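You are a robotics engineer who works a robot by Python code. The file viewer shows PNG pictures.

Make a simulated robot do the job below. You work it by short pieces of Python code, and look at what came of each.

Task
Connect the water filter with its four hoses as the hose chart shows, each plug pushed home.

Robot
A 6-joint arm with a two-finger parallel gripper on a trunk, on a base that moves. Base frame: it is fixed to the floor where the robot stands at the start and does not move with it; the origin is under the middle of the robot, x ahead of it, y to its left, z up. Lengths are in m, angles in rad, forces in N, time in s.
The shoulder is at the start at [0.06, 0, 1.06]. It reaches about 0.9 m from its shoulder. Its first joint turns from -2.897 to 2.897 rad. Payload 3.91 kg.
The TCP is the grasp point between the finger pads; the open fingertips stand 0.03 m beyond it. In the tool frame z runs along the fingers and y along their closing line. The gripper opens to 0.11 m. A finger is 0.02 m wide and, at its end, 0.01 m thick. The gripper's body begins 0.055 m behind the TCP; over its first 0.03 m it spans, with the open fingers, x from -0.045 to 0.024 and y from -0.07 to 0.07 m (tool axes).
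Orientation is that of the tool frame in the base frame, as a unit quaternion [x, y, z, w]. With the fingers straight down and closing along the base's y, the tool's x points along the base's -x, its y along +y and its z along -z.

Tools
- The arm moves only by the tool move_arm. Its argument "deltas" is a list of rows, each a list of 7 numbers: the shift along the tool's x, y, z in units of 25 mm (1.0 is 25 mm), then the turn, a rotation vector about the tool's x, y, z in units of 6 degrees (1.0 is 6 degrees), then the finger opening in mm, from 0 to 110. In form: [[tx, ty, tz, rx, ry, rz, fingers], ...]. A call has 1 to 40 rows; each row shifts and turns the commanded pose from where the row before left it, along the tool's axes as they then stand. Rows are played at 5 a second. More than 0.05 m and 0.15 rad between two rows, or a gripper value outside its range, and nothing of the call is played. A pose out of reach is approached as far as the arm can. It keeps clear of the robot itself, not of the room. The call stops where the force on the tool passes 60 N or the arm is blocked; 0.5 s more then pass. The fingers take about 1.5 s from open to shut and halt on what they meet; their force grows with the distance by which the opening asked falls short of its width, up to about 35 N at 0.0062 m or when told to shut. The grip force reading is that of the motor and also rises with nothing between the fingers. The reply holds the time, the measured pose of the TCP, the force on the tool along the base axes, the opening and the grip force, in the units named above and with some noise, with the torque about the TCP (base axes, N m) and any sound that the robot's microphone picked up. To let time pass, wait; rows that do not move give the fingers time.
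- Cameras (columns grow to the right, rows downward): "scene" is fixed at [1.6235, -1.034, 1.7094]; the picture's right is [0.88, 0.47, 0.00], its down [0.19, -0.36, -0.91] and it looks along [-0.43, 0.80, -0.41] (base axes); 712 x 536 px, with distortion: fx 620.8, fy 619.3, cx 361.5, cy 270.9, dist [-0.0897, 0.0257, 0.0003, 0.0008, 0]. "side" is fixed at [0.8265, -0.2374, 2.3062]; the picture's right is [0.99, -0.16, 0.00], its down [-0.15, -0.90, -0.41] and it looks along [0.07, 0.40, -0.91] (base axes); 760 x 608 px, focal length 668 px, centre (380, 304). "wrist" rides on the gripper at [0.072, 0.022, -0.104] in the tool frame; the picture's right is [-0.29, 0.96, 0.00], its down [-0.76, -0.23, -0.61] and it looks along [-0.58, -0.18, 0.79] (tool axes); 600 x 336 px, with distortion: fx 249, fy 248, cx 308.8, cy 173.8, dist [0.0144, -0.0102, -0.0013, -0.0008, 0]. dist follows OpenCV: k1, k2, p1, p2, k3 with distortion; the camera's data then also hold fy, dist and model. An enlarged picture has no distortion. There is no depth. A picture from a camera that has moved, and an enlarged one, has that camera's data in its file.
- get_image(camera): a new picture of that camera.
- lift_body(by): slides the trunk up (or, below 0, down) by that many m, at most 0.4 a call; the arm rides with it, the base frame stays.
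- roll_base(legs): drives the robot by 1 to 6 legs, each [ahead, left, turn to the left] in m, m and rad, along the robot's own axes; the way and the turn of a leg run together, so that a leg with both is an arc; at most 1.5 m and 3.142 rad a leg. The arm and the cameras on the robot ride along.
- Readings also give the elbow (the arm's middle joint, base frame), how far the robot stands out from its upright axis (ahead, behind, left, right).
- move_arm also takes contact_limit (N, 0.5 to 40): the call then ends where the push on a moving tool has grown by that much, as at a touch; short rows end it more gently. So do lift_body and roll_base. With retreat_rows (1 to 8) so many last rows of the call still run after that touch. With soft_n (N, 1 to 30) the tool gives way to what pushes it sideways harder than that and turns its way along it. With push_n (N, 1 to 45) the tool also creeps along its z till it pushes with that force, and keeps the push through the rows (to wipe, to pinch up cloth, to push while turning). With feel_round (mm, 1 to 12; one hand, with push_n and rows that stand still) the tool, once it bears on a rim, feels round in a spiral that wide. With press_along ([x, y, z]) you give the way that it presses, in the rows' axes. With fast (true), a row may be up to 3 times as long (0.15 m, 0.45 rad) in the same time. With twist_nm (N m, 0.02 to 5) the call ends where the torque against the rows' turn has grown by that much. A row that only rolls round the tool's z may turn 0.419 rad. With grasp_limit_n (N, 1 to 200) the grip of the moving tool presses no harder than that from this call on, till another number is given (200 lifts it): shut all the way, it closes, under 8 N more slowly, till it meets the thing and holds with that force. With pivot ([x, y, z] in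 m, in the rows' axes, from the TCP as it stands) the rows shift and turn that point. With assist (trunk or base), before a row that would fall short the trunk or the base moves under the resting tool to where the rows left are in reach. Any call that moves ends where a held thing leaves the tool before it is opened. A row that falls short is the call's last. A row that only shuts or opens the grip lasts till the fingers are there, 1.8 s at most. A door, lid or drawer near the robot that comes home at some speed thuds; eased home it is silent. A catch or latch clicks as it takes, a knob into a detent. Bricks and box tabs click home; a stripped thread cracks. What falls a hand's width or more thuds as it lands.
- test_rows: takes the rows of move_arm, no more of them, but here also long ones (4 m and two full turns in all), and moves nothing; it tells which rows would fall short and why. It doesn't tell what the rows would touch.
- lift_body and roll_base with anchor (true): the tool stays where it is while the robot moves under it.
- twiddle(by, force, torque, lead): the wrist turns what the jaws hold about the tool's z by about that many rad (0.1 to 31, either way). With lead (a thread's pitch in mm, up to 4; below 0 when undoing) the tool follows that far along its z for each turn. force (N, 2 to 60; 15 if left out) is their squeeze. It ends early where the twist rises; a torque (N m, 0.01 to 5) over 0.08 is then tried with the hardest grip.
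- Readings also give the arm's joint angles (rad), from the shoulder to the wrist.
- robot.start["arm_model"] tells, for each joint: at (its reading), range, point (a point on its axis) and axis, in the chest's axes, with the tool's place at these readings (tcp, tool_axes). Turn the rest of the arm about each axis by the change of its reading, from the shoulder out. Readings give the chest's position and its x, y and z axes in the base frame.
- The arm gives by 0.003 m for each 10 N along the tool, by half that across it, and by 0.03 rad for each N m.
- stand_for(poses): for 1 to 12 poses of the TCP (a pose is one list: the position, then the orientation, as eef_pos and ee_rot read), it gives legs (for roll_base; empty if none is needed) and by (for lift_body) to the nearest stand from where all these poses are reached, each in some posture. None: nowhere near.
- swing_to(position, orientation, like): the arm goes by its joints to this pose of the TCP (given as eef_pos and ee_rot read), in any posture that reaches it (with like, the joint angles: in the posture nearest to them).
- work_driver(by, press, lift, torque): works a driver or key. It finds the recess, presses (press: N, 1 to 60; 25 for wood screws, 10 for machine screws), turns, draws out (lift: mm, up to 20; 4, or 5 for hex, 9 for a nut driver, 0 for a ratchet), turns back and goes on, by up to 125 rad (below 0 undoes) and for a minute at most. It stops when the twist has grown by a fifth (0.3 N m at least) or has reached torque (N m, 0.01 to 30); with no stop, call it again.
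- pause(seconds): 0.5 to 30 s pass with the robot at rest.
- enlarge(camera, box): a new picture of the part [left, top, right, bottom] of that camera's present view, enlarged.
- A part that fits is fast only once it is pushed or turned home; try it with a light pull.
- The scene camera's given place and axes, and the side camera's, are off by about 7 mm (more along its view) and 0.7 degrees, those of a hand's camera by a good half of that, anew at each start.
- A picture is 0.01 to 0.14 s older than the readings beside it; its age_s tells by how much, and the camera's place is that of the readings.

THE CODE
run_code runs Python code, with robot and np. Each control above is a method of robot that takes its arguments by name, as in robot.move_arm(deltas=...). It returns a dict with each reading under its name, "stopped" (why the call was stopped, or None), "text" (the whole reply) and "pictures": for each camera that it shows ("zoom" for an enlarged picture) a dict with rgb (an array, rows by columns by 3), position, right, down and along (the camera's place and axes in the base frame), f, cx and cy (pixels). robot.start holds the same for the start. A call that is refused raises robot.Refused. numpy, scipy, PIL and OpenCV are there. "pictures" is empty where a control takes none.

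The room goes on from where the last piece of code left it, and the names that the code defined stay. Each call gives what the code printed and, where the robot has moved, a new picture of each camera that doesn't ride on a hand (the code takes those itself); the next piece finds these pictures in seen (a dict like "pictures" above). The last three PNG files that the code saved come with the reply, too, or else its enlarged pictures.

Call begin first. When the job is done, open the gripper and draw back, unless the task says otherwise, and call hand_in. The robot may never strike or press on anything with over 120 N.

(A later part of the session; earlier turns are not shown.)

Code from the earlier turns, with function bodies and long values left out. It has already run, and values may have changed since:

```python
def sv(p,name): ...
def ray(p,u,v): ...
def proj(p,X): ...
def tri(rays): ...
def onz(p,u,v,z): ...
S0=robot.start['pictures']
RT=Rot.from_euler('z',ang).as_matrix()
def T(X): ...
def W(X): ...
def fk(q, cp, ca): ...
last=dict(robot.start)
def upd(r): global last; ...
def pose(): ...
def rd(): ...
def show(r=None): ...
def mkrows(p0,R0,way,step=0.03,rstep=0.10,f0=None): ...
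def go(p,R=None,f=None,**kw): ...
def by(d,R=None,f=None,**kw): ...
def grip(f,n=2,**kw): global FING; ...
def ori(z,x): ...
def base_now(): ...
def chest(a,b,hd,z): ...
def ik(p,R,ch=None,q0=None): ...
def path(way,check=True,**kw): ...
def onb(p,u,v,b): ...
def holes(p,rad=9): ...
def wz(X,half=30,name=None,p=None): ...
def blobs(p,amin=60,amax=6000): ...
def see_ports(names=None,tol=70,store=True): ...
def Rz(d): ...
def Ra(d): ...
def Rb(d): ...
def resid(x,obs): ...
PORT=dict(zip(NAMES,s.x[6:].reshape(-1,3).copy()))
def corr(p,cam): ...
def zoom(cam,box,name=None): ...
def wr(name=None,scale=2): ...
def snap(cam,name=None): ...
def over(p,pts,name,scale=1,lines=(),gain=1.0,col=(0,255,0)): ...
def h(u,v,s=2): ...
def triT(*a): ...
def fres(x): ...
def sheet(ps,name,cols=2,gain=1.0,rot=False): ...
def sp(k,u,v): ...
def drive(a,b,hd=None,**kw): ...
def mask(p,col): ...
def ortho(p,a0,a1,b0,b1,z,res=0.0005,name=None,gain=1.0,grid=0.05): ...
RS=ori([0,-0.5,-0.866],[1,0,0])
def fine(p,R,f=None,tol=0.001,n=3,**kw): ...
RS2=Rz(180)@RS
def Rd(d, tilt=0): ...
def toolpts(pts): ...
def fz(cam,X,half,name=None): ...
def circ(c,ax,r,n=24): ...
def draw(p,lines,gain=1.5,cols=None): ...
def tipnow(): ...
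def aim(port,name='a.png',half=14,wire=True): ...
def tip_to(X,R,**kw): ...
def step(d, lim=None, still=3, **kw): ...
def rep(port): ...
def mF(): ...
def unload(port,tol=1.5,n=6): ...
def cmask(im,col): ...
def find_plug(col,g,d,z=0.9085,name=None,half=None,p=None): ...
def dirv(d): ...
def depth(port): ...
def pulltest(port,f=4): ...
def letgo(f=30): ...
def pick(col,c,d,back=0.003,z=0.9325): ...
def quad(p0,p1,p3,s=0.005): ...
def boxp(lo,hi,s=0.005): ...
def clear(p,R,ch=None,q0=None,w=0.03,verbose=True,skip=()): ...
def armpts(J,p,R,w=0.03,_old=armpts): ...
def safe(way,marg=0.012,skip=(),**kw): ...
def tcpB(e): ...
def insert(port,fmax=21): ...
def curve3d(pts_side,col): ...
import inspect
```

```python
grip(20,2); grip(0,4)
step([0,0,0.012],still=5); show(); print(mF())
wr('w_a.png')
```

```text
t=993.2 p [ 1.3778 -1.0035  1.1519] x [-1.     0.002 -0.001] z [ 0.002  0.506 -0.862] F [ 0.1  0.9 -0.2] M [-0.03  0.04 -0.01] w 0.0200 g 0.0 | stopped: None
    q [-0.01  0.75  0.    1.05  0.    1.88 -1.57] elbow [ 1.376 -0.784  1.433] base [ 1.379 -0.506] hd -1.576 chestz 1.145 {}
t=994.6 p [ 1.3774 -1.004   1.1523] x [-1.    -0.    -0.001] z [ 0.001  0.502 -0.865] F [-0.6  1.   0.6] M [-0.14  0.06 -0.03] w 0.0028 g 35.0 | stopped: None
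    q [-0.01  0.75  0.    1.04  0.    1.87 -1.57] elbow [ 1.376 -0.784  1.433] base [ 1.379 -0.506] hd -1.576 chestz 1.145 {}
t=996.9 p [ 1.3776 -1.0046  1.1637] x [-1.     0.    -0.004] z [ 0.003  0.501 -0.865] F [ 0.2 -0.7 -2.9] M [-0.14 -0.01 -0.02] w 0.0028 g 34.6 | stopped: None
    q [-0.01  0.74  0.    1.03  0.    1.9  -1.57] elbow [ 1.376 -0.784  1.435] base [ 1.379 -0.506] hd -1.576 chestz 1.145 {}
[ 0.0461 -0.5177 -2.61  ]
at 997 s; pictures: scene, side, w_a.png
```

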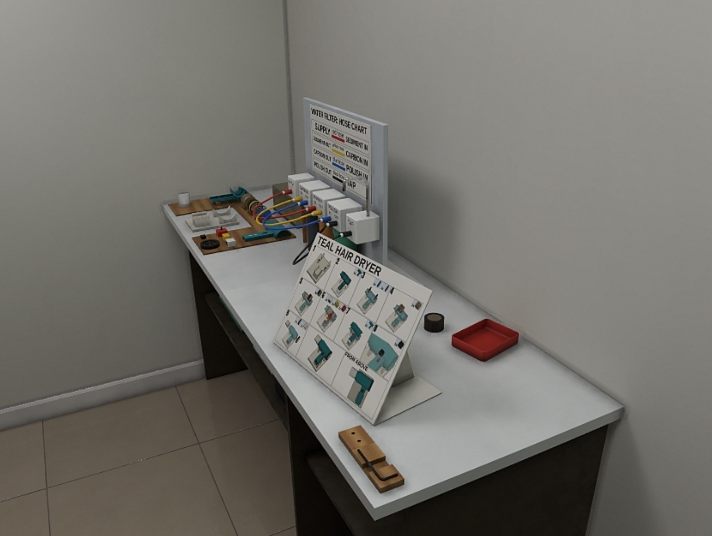

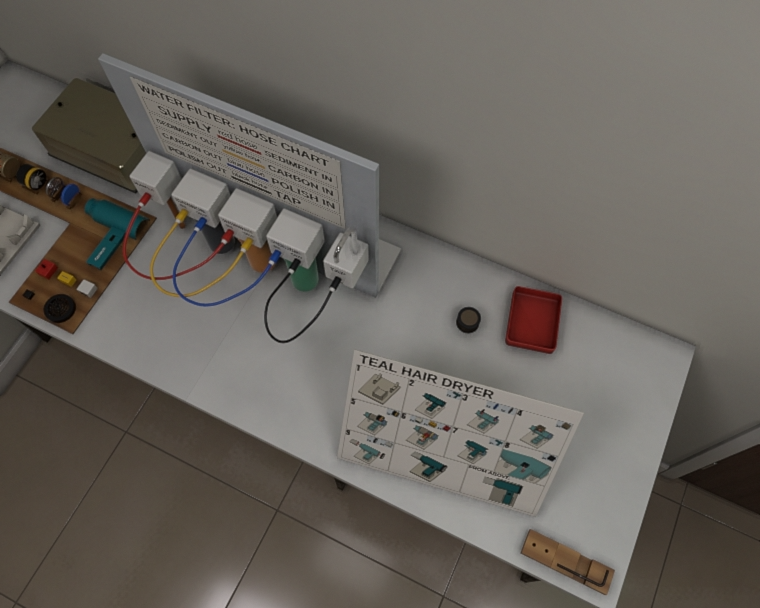

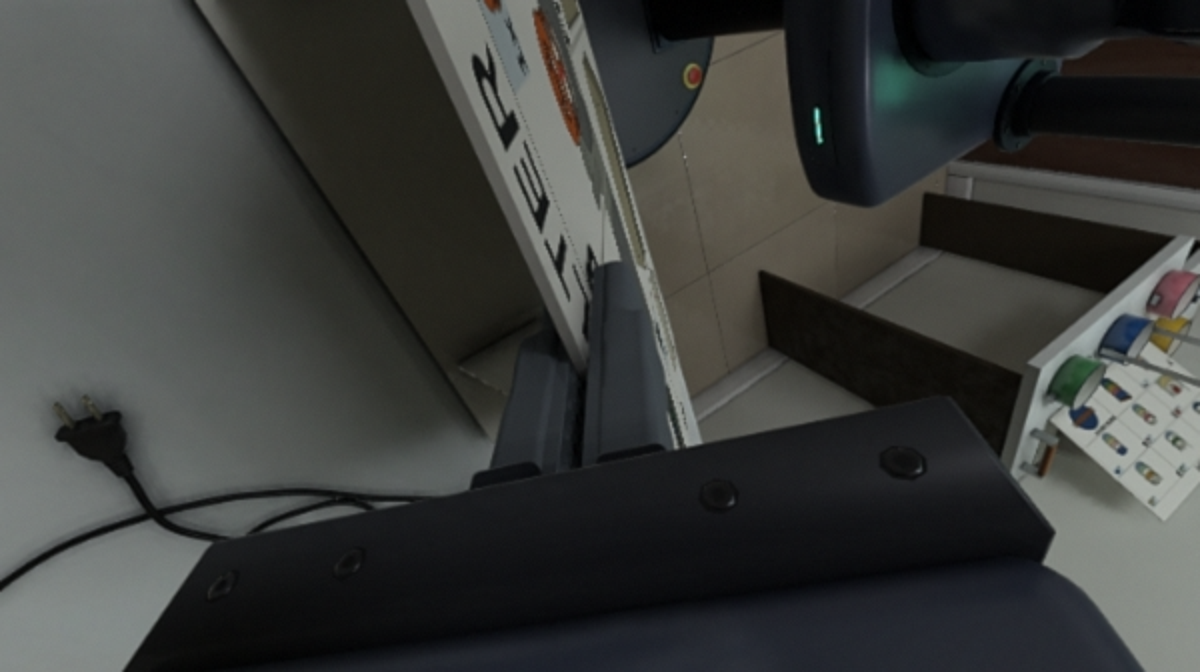

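```python
go([1.376,-0.975,1.195],RS2)
drive(1.37,-0.19)
wr('w_a.png')
```

```text
t=997.8 p [ 1.3764 -0.9753  1.1936] x [-1.     0.    -0.003] z [ 0.003  0.503 -0.864] F [-0.3 -0.3 -2.7] M [-0.18 -0.03  0.03] w 0.0028 g 34.5 | stopped: None
    q [-0.01  0.63  0.    1.11  0.    1.93 -1.57] elbow [ 1.376 -0.748  1.454] base [ 1.379 -0.506] hd -1.576 chestz 1.145 {}
t=1000.0 p [ 1.3668 -0.6598  1.1933] x [-1.     0.003 -0.002] z [ 0.003  0.503 -0.864] F [ 0.6  0.  -3. ] M [-0.18 -0.    0.  ] w 0.0028 g 35.1 | stopped: None
    q [-0.    0.63  0.    1.11  0.    1.93 -1.57] elbow [ 1.365 -0.438  1.455] base [ 1.367 -0.185] hd -1.577 chestz 1.144 {}
at 1000 s; pictures: scene, side, w_a.png
```

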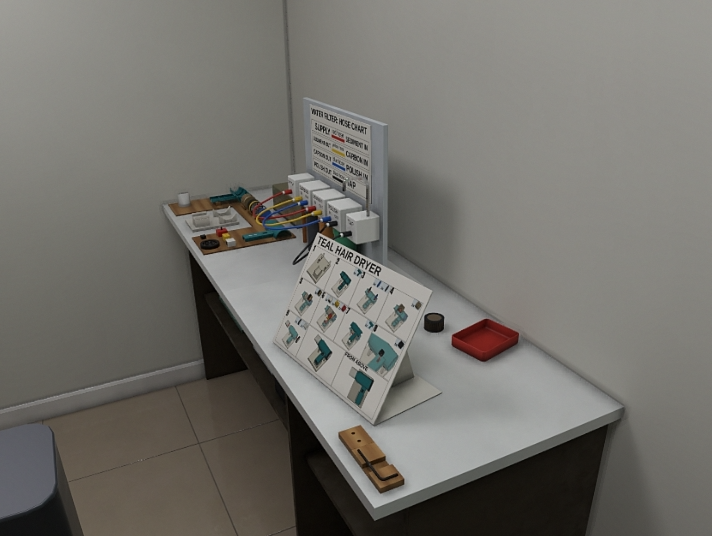

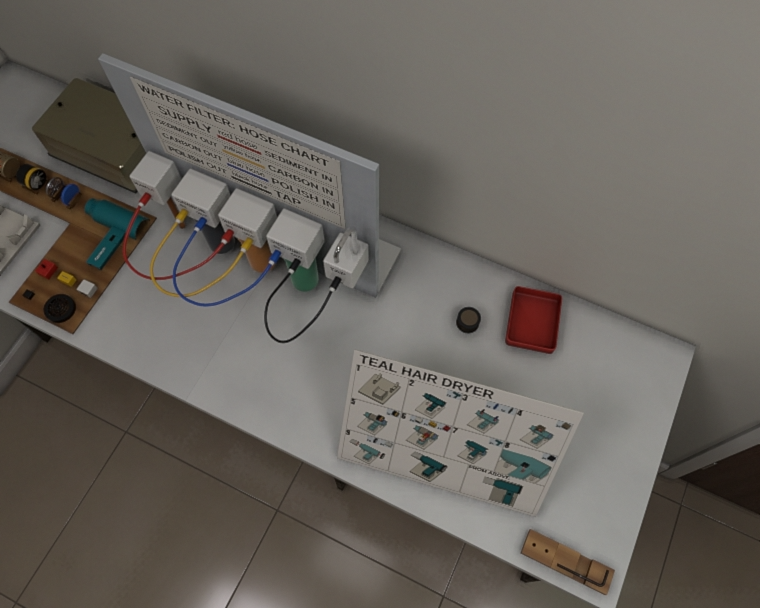

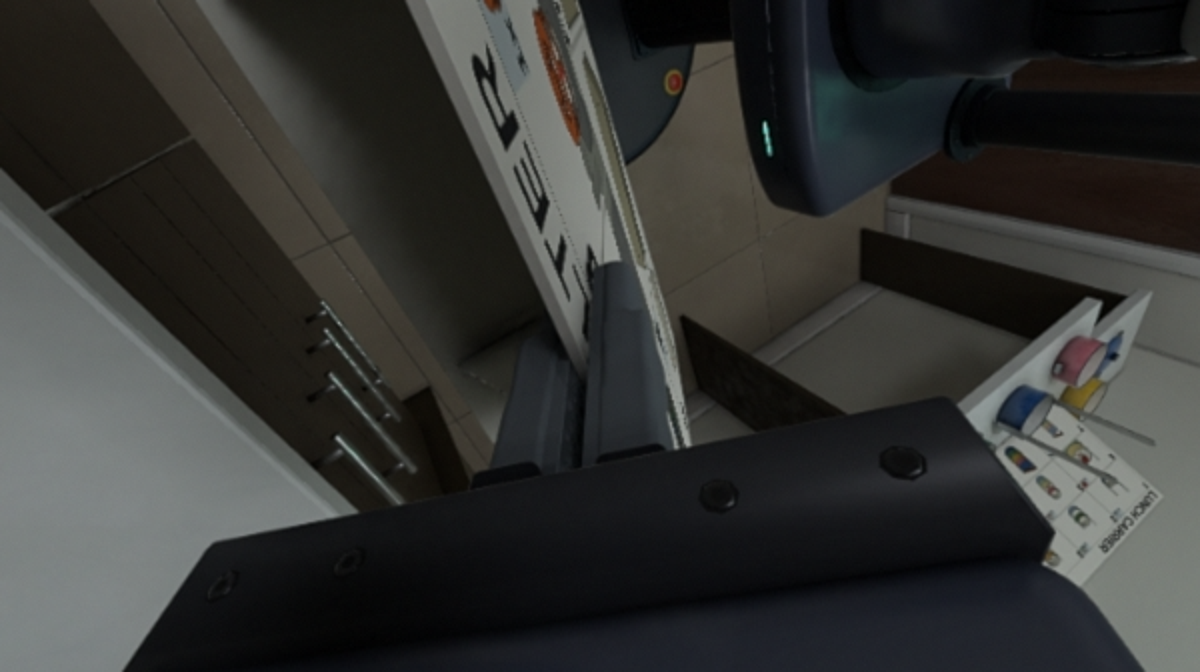

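```python
r=drive(1.37,-0.19,0)
assert not last['stopped']
r=drive(0.26,-0.19)
assert not last['stopped']
r=drive(0.25,-0.19,np.pi/2)
wr('w_a.png')
```

```text
t=1004.4 p [ 1.8435 -0.1921  1.1933] x [-0.009 -1.    -0.003] z [-0.5    0.007 -0.866] F [ 0.7  0.2 -2.7] M [ 0.02 -0.19  0.03] w 0.0028 g 35.2 | stopped: None
    q [-0.    0.63  0.    1.11  0.    1.93 -1.57] elbow [ 1.617 -0.192  1.453] base [ 1.366 -0.192] hd -0.015 chestz 1.144 {}
t=1009.9 p [ 0.7592 -0.1939  1.1935] x [-0.005 -1.    -0.002] z [-0.501  0.005 -0.865] F [ 0.8 -0.6 -2.7] M [ 0.01 -0.14 -0.02] w 0.0028 g 35.1 | stopped: None
    q [-0.    0.63  0.    1.11  0.    1.93 -1.57] elbow [ 0.535 -0.196  1.456] base [ 0.284 -0.194] hd -0.007 chestz 1.144 {}
t=1014.5 p [0.2411 0.286  1.1936] x [ 1.     0.02  -0.002] z [ 0.008 -0.501 -0.865] F [-0.2  0.2 -4.1] M [ 0.12  0.02 -0.03] w 0.0028 g 35.1 | stopped: None
    q [-0.01  0.63  0.    1.11  0.    1.93 -1.57] elbow [0.246 0.062 1.458] base [ 0.254 -0.189] hd 1.583 chestz 1.146 {}
at 1014 s; pictures: scene, side, w_a.png
```

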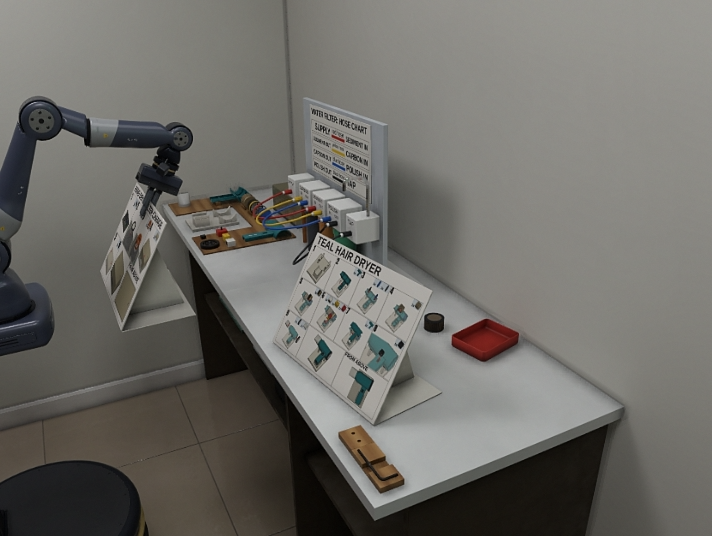

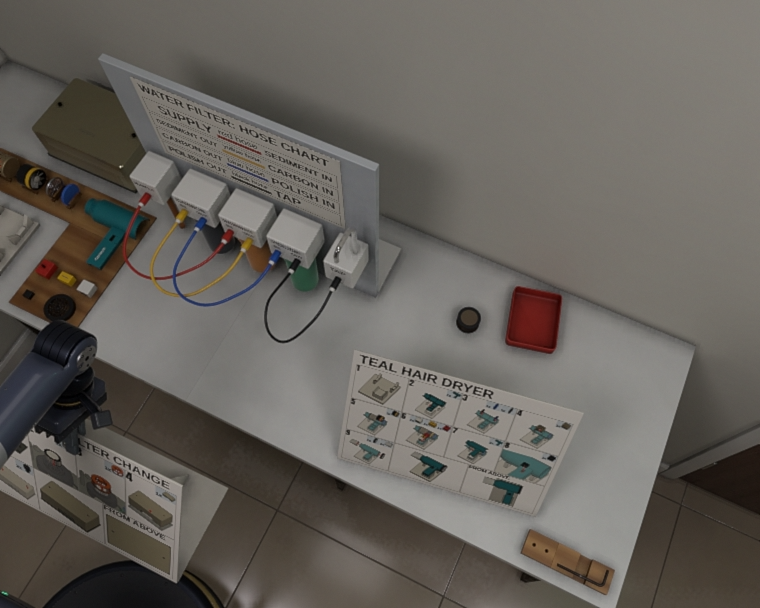

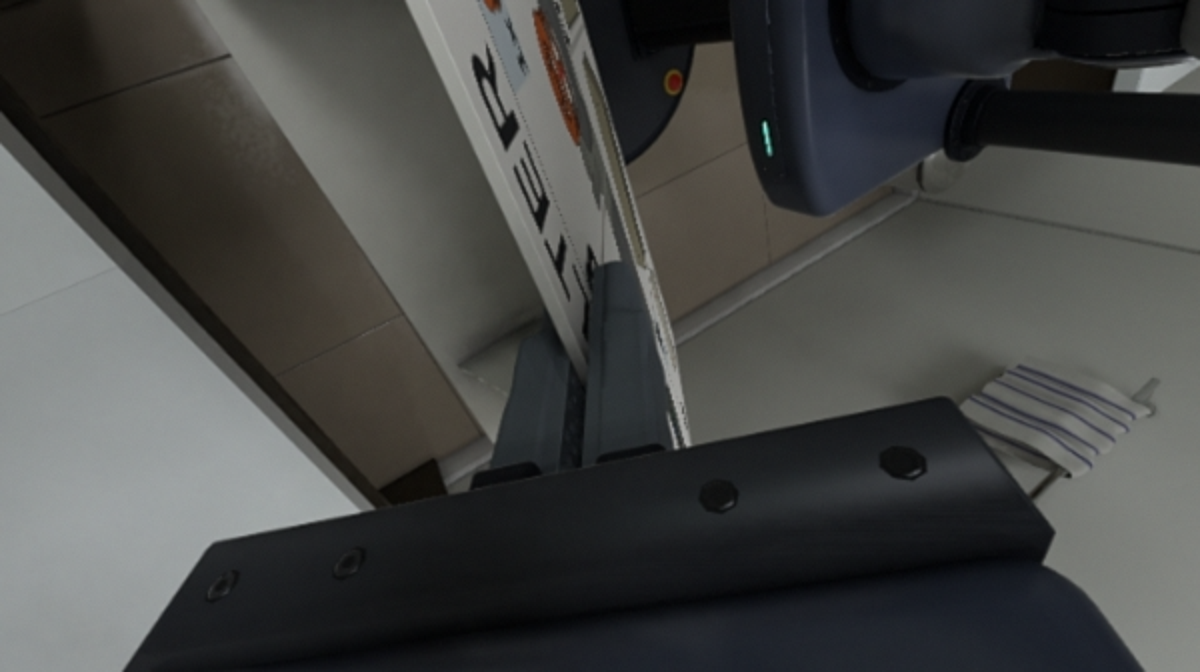

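```python
z1=zoom('scene',[60,160,280,345],'z1.png')
z2=zoom('side',[100,170,380,370],'z2.png')
sv(S0['side'],'s0.png')
```

```text
at 1014 s; pictures: z1.png, z2.png, s0.png
```

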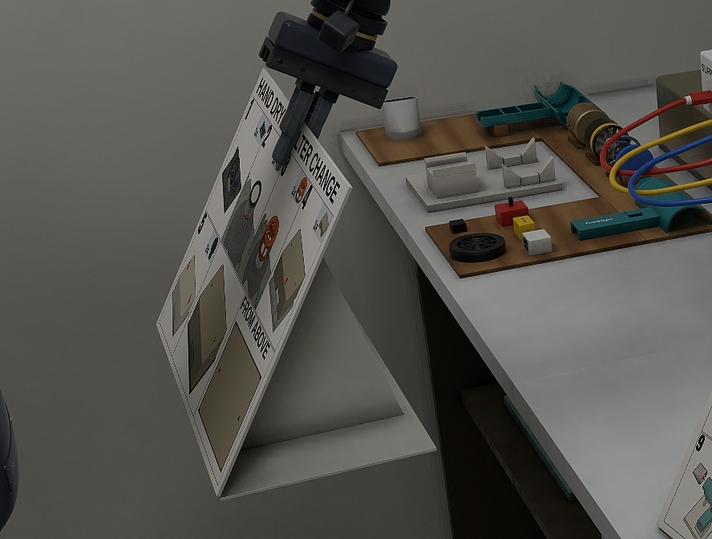

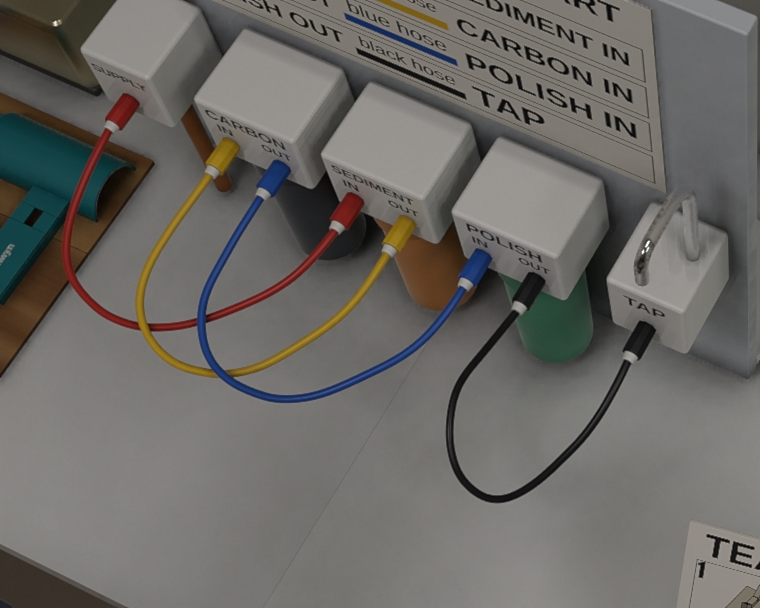

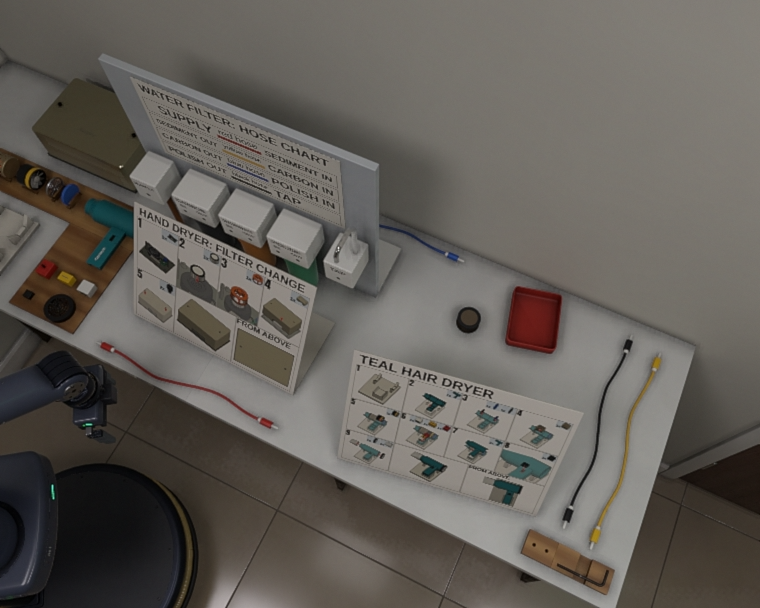

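```python
go([0.243,0.27,1.19],RS)
r=drive(0.25,0.08,np.pi/2)
r=upd(robot.pause(seconds=3)); show(); F0=mF(); print('F0',F0)
z1=zoom('scene',[170,130,410,320],'z1.png')
```

```text
t=1015.1 p [0.2436 0.2704 1.1884] x [ 1.     0.002 -0.004] z [-0.002 -0.497 -0.868] F [-0.2 -0.2 -3.5] M [ 0.18 -0.02 -0.03] w 0.0028 g 35.2 | stopped: None
    q [ 0.    0.58  0.    1.19  0.01  1.88 -1.56] elbow [0.246 0.046 1.465] base [ 0.254 -0.19 ] hd 1.583 chestz 1.146 {}
t=1017.0 p [0.2403 0.5304 1.1889] x [ 1.     0.001 -0.001] z [-0.001 -0.497 -0.868] F [ 0.5 -0.2 -3. ] M [ 0.18 -0.02  0.02] w 0.0028 g 35.1 | stopped: None
    q [ 0.    0.58  0.    1.2   0.01  1.88 -1.56] elbow [0.244 0.309 1.467] base [0.25  0.073] hd 1.584 chestz 1.145 {}
t=1020.0 p [0.2389 0.5326 1.1886] x [ 1.     0.    -0.001] z [-0.001 -0.497 -0.868] F [-0.1  0.2 -2.1] M [0.16 0.02 0.01] w 0.0028 g 34.8 | stopped: None
    q [ 0.    0.58  0.    1.19  0.01  1.88 -1.56] elbow [0.245 0.313 1.467] base [0.25  0.073] hd 1.584 chestz 1.144 {}
F0 [ 0.0146  0.0836 -2.62  ]
at 1020 s; pictures: scene, side, z1.png
```

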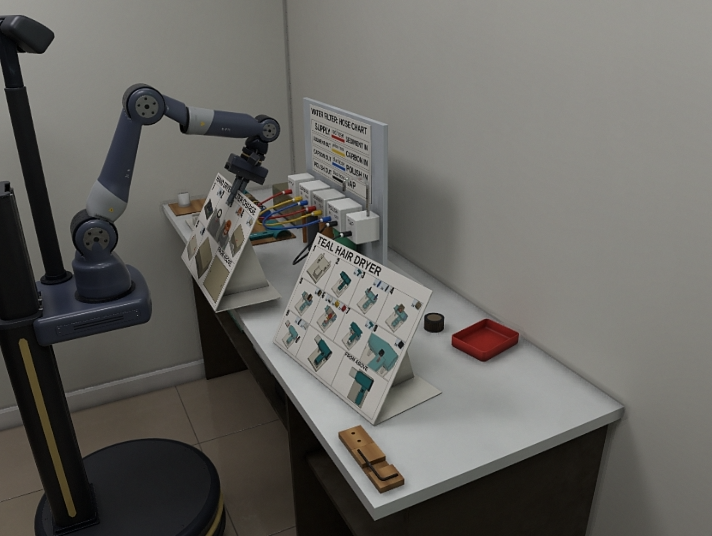

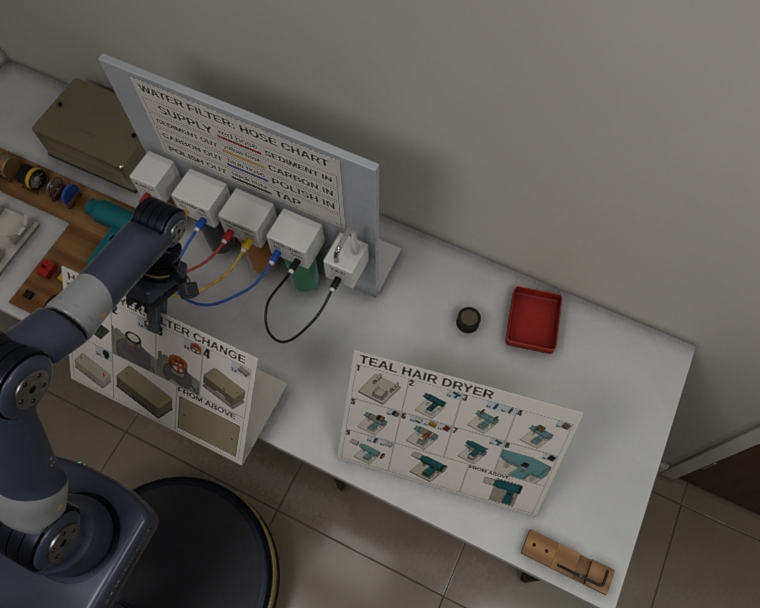

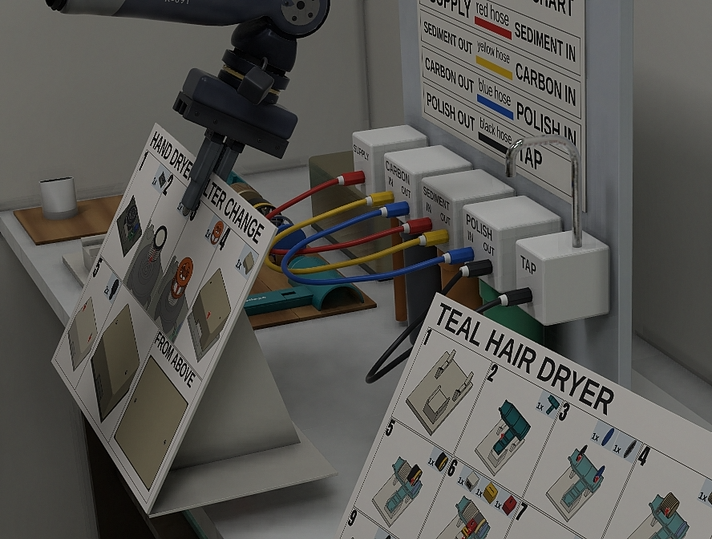

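```python
go([0.243,0.53,1.168],RS)
r=drive(0.25,0.13,np.pi/2,contact_limit=4)
print(mF())
r=drive(0.25,0.195,np.pi/2,anchor=True)
r=upd(robot.pause(seconds=3)); show(); print(mF()-F0)
z1=zoom('scene',[190,130,400,300],'z1.png')
```

```text
t=1020.6 p [0.2458 0.5297 1.1707] x [ 1.    -0.002 -0.001] z [-0.002 -0.501 -0.866] F [-0.3  0.4 -2.5] M [ 0.15 -0.   -0.03] w 0.0028 g 35.5 | stopped: None
    q [ 0.01  0.59  0.    1.24  0.    1.83 -1.57] elbow [0.247 0.312 1.462] base [0.25  0.073] hd 1.584 chestz 1.144 {}
t=1022.7 p [0.2506 0.5856 1.1695] x [ 1.    -0.015 -0.002] z [-0.009 -0.5   -0.866] F [-0.4  0.4 -3.2] M [ 0.17  0.03 -0.01] w 0.0028 g 35.6 | stopped: None
    q [ 0.01  0.59  0.    1.24  0.    1.83 -1.57] elbow [0.248 0.369 1.464] base [0.245 0.13 ] hd 1.566 chestz 1.146 {}
[-0.3693  0.3515 -3.2   ]
t=1024.7 p [0.2519 0.5859 1.1709] x [ 1.    -0.017 -0.002] z [-0.011 -0.498 -0.867] F [-0.2 -1.6 -2.2] M [ 0.13 -0.03  0.01] w 0.0028 g 35.0 | stopped: None
    q [ 0.    0.43  0.    1.48  0.01  1.75 -1.56] elbow [0.252 0.378 1.487] base [0.253 0.195] hd 1.561 chestz 1.145 {}
t=1027.7 p [0.2519 0.5861 1.1707] x [ 1.    -0.017 -0.002] z [-0.011 -0.498 -0.867] F [-0.8  0.1 -3.4] M [0.14 0.   0.03] w 0.0028 g 34.7 | stopped: None
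    q [ 0.    0.43  0.    1.48  0.01  1.75 -1.56] elbow [0.252 0.378 1.487] base [0.253 0.195] hd 1.561 chestz 1.145 {}
[-0.1793 -0.0405 -0.07  ]
at 1028 s; pictures: scene, side, z1.png
```

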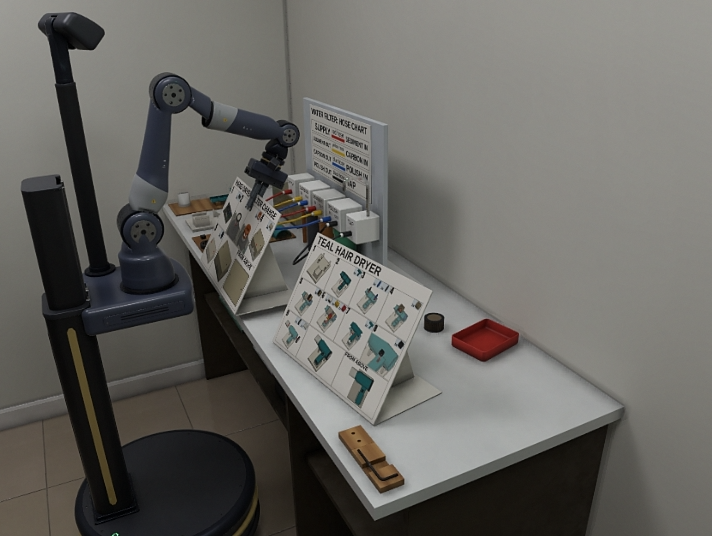

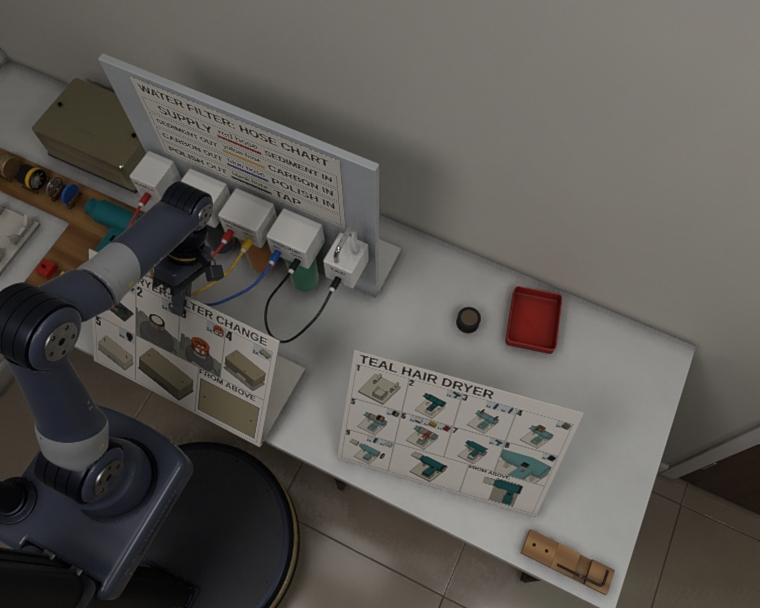

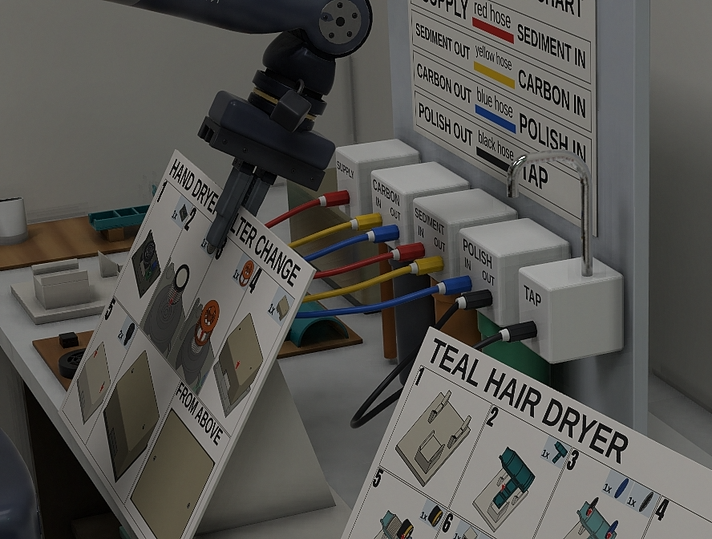

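```python
for b in (0.62,0.65):
    go([0.245,b,1.166],RS,contact_limit=3,quiet=True)
    print(last['stopped'])
    r=upd(robot.pause(seconds=3)); show(); print('dF',(mF()-F0).round(2))
z1=zoom('scene',[220,130,400,290],'z1.png')
z2=zoom('side',[80,150,380,390],'z2.png')
wr('w_a.png')
```

```text
None
t=1032.5 p [0.2448 0.6213 1.1648] x [1.    0.002 0.001] z [ 0.002 -0.506 -0.863] F [-1.   0.3 -3. ] M [ 0.19 -0.03 -0.01] w 0.0028 g 35.3 | stopped: None
    q [-0.02  0.52  0.    1.36  0.    1.78 -1.56] elbow [0.249 0.414 1.476] base [0.253 0.195] hd 1.561 chestz 1.145 {}
dF [-0.   -0.19 -0.04]
None
t=1037.1 p [0.2462 0.6453 1.1677] x [ 1.    -0.004 -0.004] z [-0.006 -0.496 -0.868] F [ 0.5 -0.2 -1.9] M [0.07 0.02 0.13] w 0.0028 g 35.3 | stopped: None
    q [-0.01  0.58  0.    1.26  0.01  1.82 -1.56] elbow [0.249 0.435 1.465] base [0.253 0.195] hd 1.561 chestz 1.145 {}
dF [-0.22 -0.85 -0.36]
at 1037 s; pictures: scene, side, z1.png, z2.png, w_a.png
```

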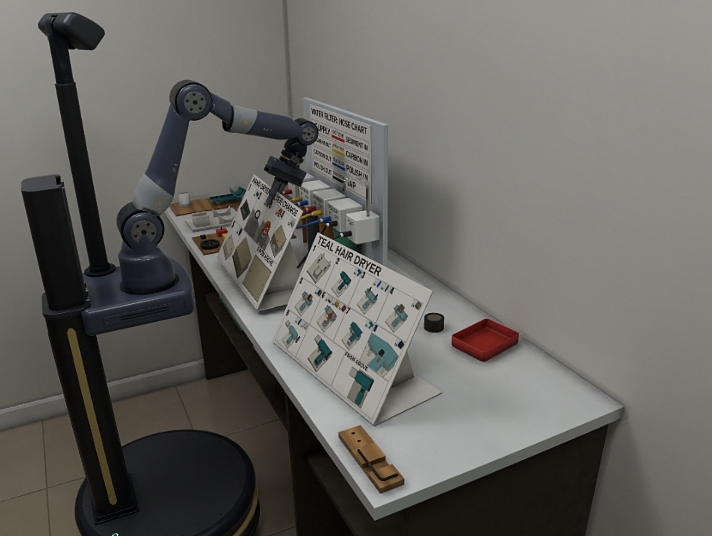

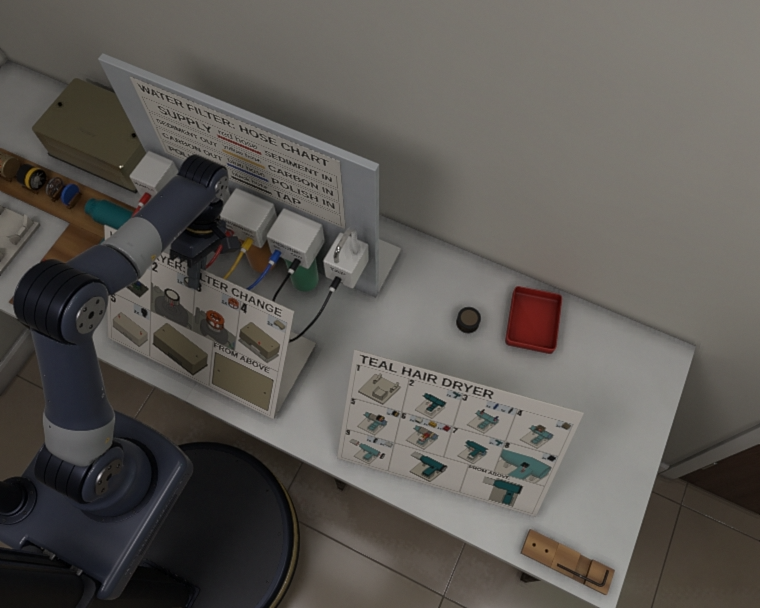

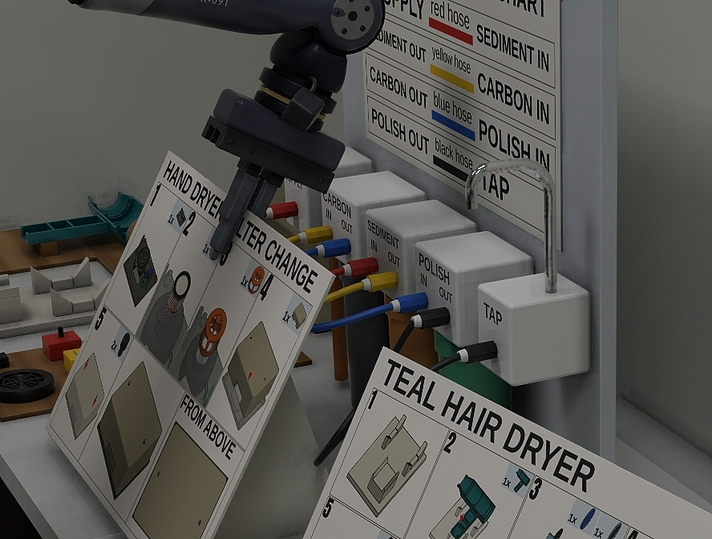

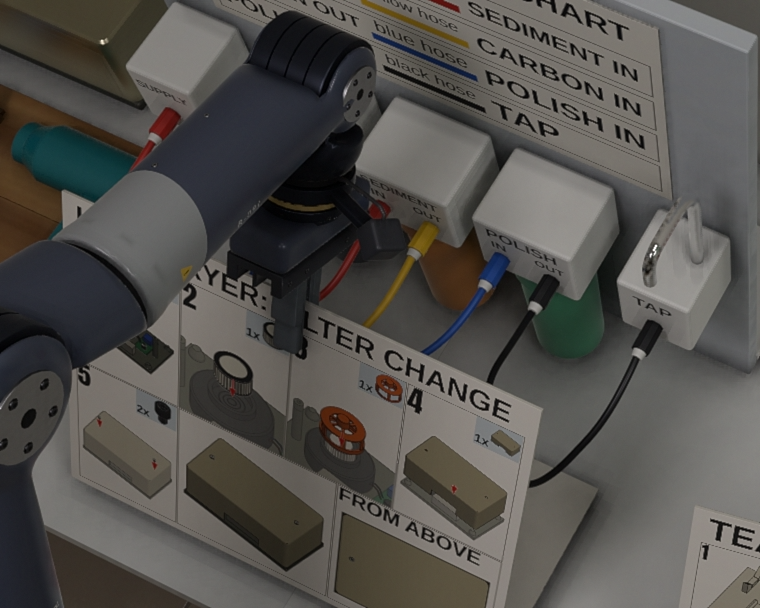

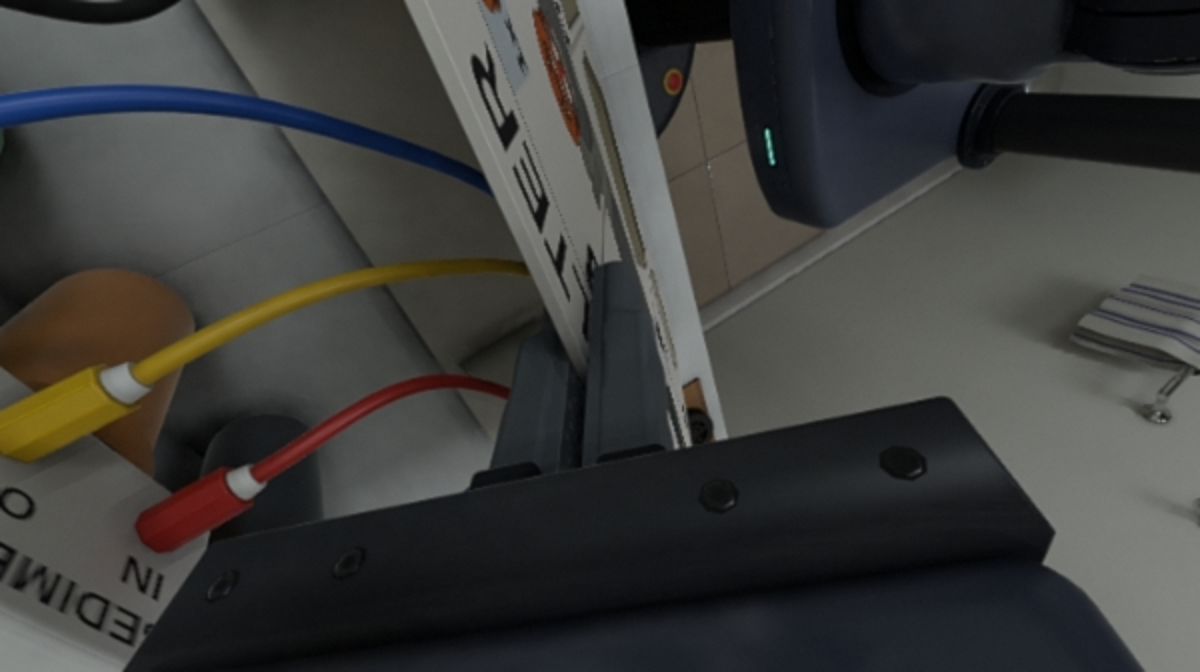

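```python
go([0.245,0.56,1.2],RS)
r=upd(robot.pause(seconds=6)); show(); F0=mF(); print('F0',F0)
print({k:v.round(3) for k,v in PORT.items()})
print([ (j['range']) for j in robot.start['arm_model']['joints']] if 'joints' in robot.start['arm_model'] else robot.start['arm_model'])
z1=zoom('scene',[190,160,370,320],'z1.png')
w=wr('w_a.png')
```

```text
t=1038.4 p [0.2454 0.5644 1.1986] x [ 1.    -0.004  0.004] z [ 0.001 -0.496 -0.868] F [ 0.8 -0.2 -1.9] M [ 0.13 -0.01 -0.01] w 0.0028 g 35.1 | stopped: None
    q [-0.02  0.34  0.    1.51  0.01  1.81 -1.55] elbow [0.25  0.349 1.496] base [0.253 0.195] hd 1.561 chestz 1.145 {}
t=1044.4 p [0.2464 0.5638 1.1987] x [1.    0.005 0.   ] z [ 0.003 -0.498 -0.867] F [-0.2  1.  -2.3] M [ 0.15 -0.02 -0.03] w 0.0028 g 35.4 | stopped: None
    q [-0.02  0.35  0.    1.5   0.    1.81 -1.56] elbow [0.25  0.35  1.501] base [0.253 0.195] hd 1.561 chestz 1.145 {}
F0 [-0.1139  0.0055 -2.64  ]
{'SUP': array([0.022, 0.785, 1.1  ]), 'CIN': array([0.114, 0.784, 1.1  ]), 'COUT': array([0.16 , 0.785, 1.1  ]), 'SIN': array([0.226, 0.784, 1.1  ]), 'SOUT': array([0.272, 0.784, 1.1  ]), 'PIN': array([0.338, 0.783, 1.1  ]), 'POUT': array([0.383, 0.783, 1.1  ]), 'TAP': array([0.476, 0.783, 1.1  ])}
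{'at': [-0.6257, 0.31398, 0.0, 1.8415, 0.0, 0.98629, 0.6257], 'range': [[-2.86234, 2.86234], [-1.46608, 2.05949], [0.0, 0.0], [0.03491, 2.6529], [-2.86234, 2.86234], [-2.00713, 2.00713], [-3.00197, 3.00197]], 'point': [[0.0597, -0.0008, -0.1655], [0.0597, -0.0009, 0.0002], [0.087, 0.0187, 0.1041], [0.1276, 0.0479, 0.3557], [0.1869, 0.0908, 0.2714], [0.3413, 0.2025, 0.1454], [0.3414, 0.2025, 0.0754]], 'axis': [[0.0003, 0.0009, -1.0], [-0.5857, 0.8106, 0.0005], [0.0, 0.0, 0.0], [-0.5857, 0.8106, 0.0005], [0.6761, 0.4889, -0.5513], [-0.5857, 0.8105, 0.0005], [0.0002, 0.0008, -1.0]], 'slides': [False, False, False, False, False, False, False], 'tcp': [0.3414, 0.2026, -0.0596], 'tool_axes': [[-1.0, 0.0, -0.0002], [0.0, 1.0, 0.0008], [0.0002, 0.0008, -1.0]]}
at 1044 s; pictures: scene, side, z1.png, w_a.png
```

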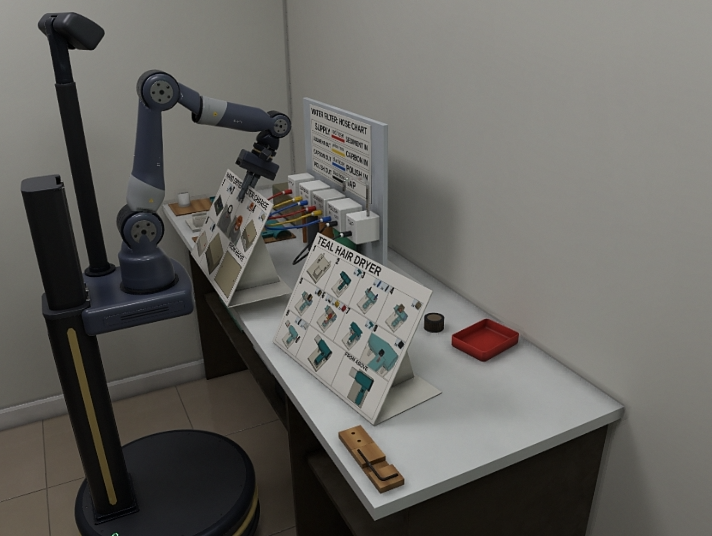

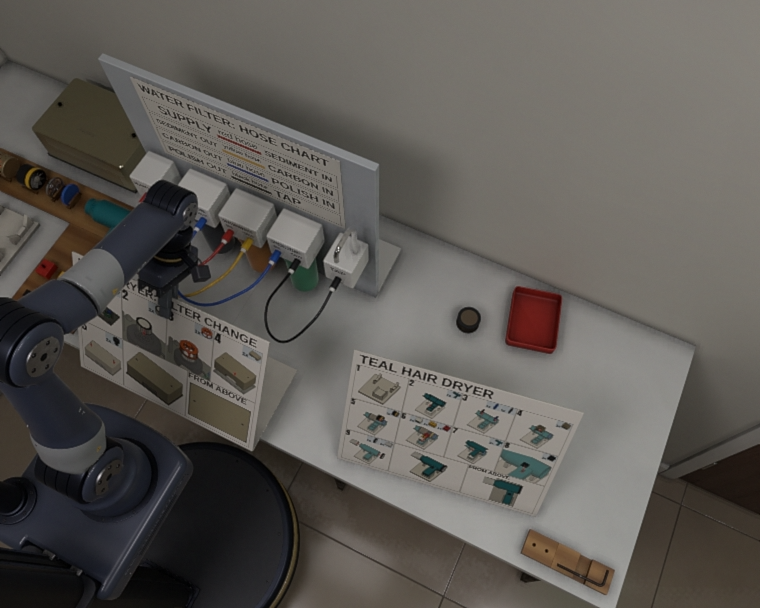

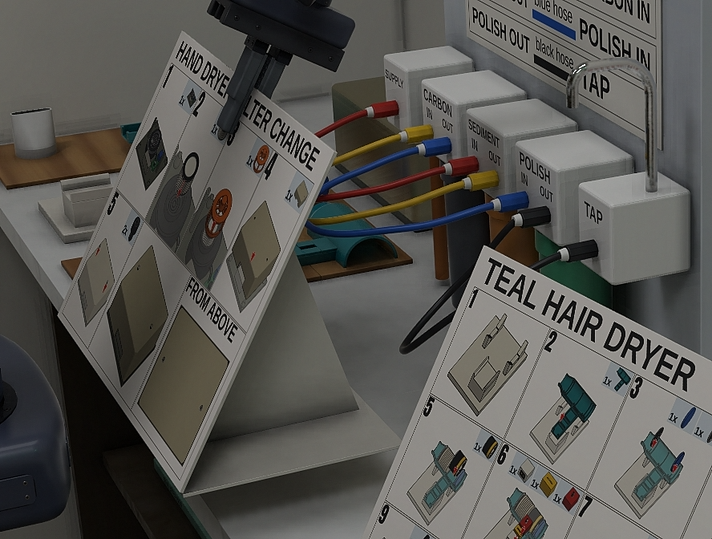

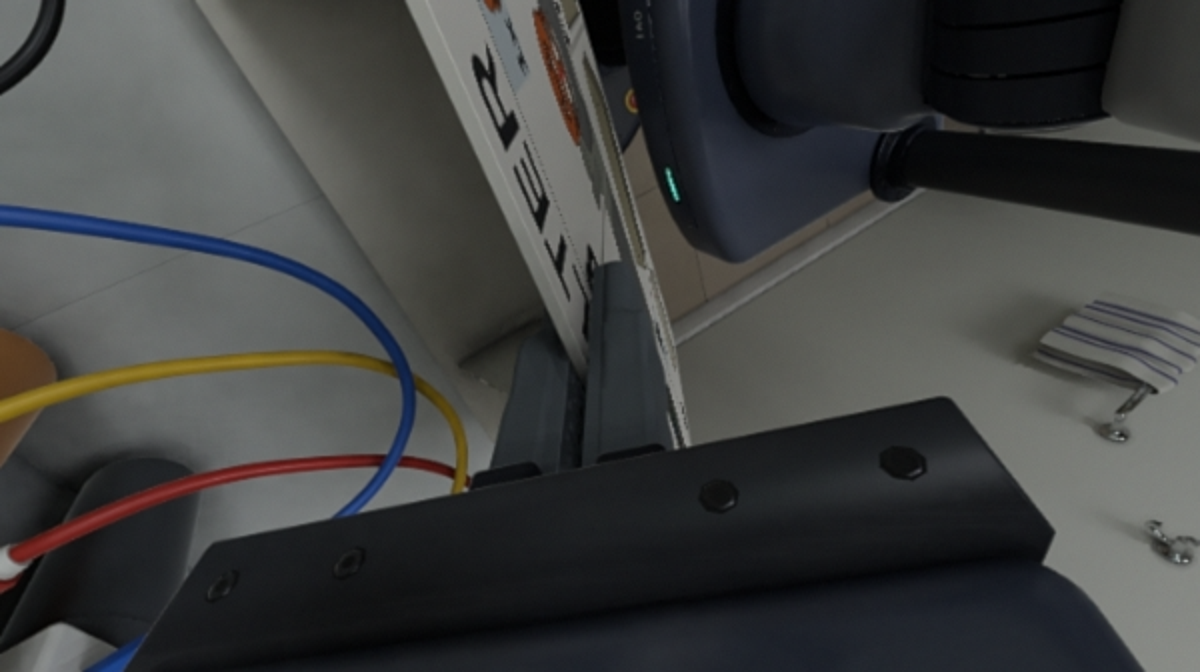

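```python
def ona(p,u,v,a):
    o,d=ray(p,u,v); o=T(o); d=T(d) if False else RT.T@d
    return o+d*(a-o[0])/d[0]
p,R=pose()
print('T is pure rotation?',T([0,0,0]))
for n,(u,v),da in [('TL',(181,31),-0.21),('TR',(335,151),0.21),('BR',(183,494),0.21),('BL',(58,315),-0.21),('footRR',(401,445),0.21),('propRB',(359,408),0.126),('propE',(295,255),0.126)]:
    print(n,(ona(z1,u,v,p[0]+da)-p).round(4))
sd=snap('side'); sc=snap('scene')
print('TR',triT((z1,335,151),(sd,268,342))[0]-p)
print('BR',triT((z1,183,494),(sd,251,452))[0]-p)
print('foot',triT((z1,401,445),(sd,296,370))[0]-p)
print('prop on foot', T(onz(z1,359,408,p[2]-0.252+0.003))-p)
```

```text
T is pure rotation? [0. 0. 0.]
TL [-0.21    0.0072  0.0122]
TR [0.21   0.0087 0.0132]
BR [ 0.21   -0.1384 -0.2478]
BL [-0.21   -0.1403 -0.246 ]
footRR [ 0.21    0.0466 -0.2483]
propRB [ 0.126   0.0408 -0.2475]
propE [ 0.126  -0.0044 -0.098 ]
TR [0.2062 0.0093 0.0119]
BR [ 0.2076 -0.1405 -0.2489]
foot [ 0.2055  0.0488 -0.2506]
prop on foot [ 0.1229  0.0419 -0.249 ]
at 1044 s; pictures: none, as the robot has not moved
```

```python
RP=Rz(3)@RS
def meas(t=4):
    upd(robot.pause(seconds=t)); p,R=pose(); print('p',p.round(4),'dF',(mF()-F0).round(2),'M',T(last['ft_torque']).round(2),'q5 %.2f'%last['joint angles'][5])
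go([0.230,0.585,1.222],RP,quiet=True); meas(3)
for b,z in [(0.615,1.222),(0.630,1.218),(0.640,1.197)]:
    go([0.230,b,z],RP,contact_limit=3,quiet=True)
    if last['stopped']: print(last['stopped']); break
    meas()
z1=zoom('scene',[220,130,400,290],'z1.png')
w=wr('w_a.png')
```

```text
p [0.2301 0.5837 1.2221] dF [ 0.11 -0.06 -0.05] M [ 0.17  0.03 -0.02] q5 1.90
p [0.2279 0.6162 1.2216] dF [-0.   -0.09 -0.24] M [ 0.19 -0.01  0.  ] q5 1.93
p [0.2301 0.6289 1.2184] dF [-0.03 -0.48 -0.14] M [0.06 0.03 0.07] q5 1.93
p [0.2286 0.6389 1.1955] dF [ 0.08 -0.54 -0.12] M [ 0.11 -0.01  0.01] q5 1.89
at 1064 s; pictures: scene, side, z1.png, w_a.png
```

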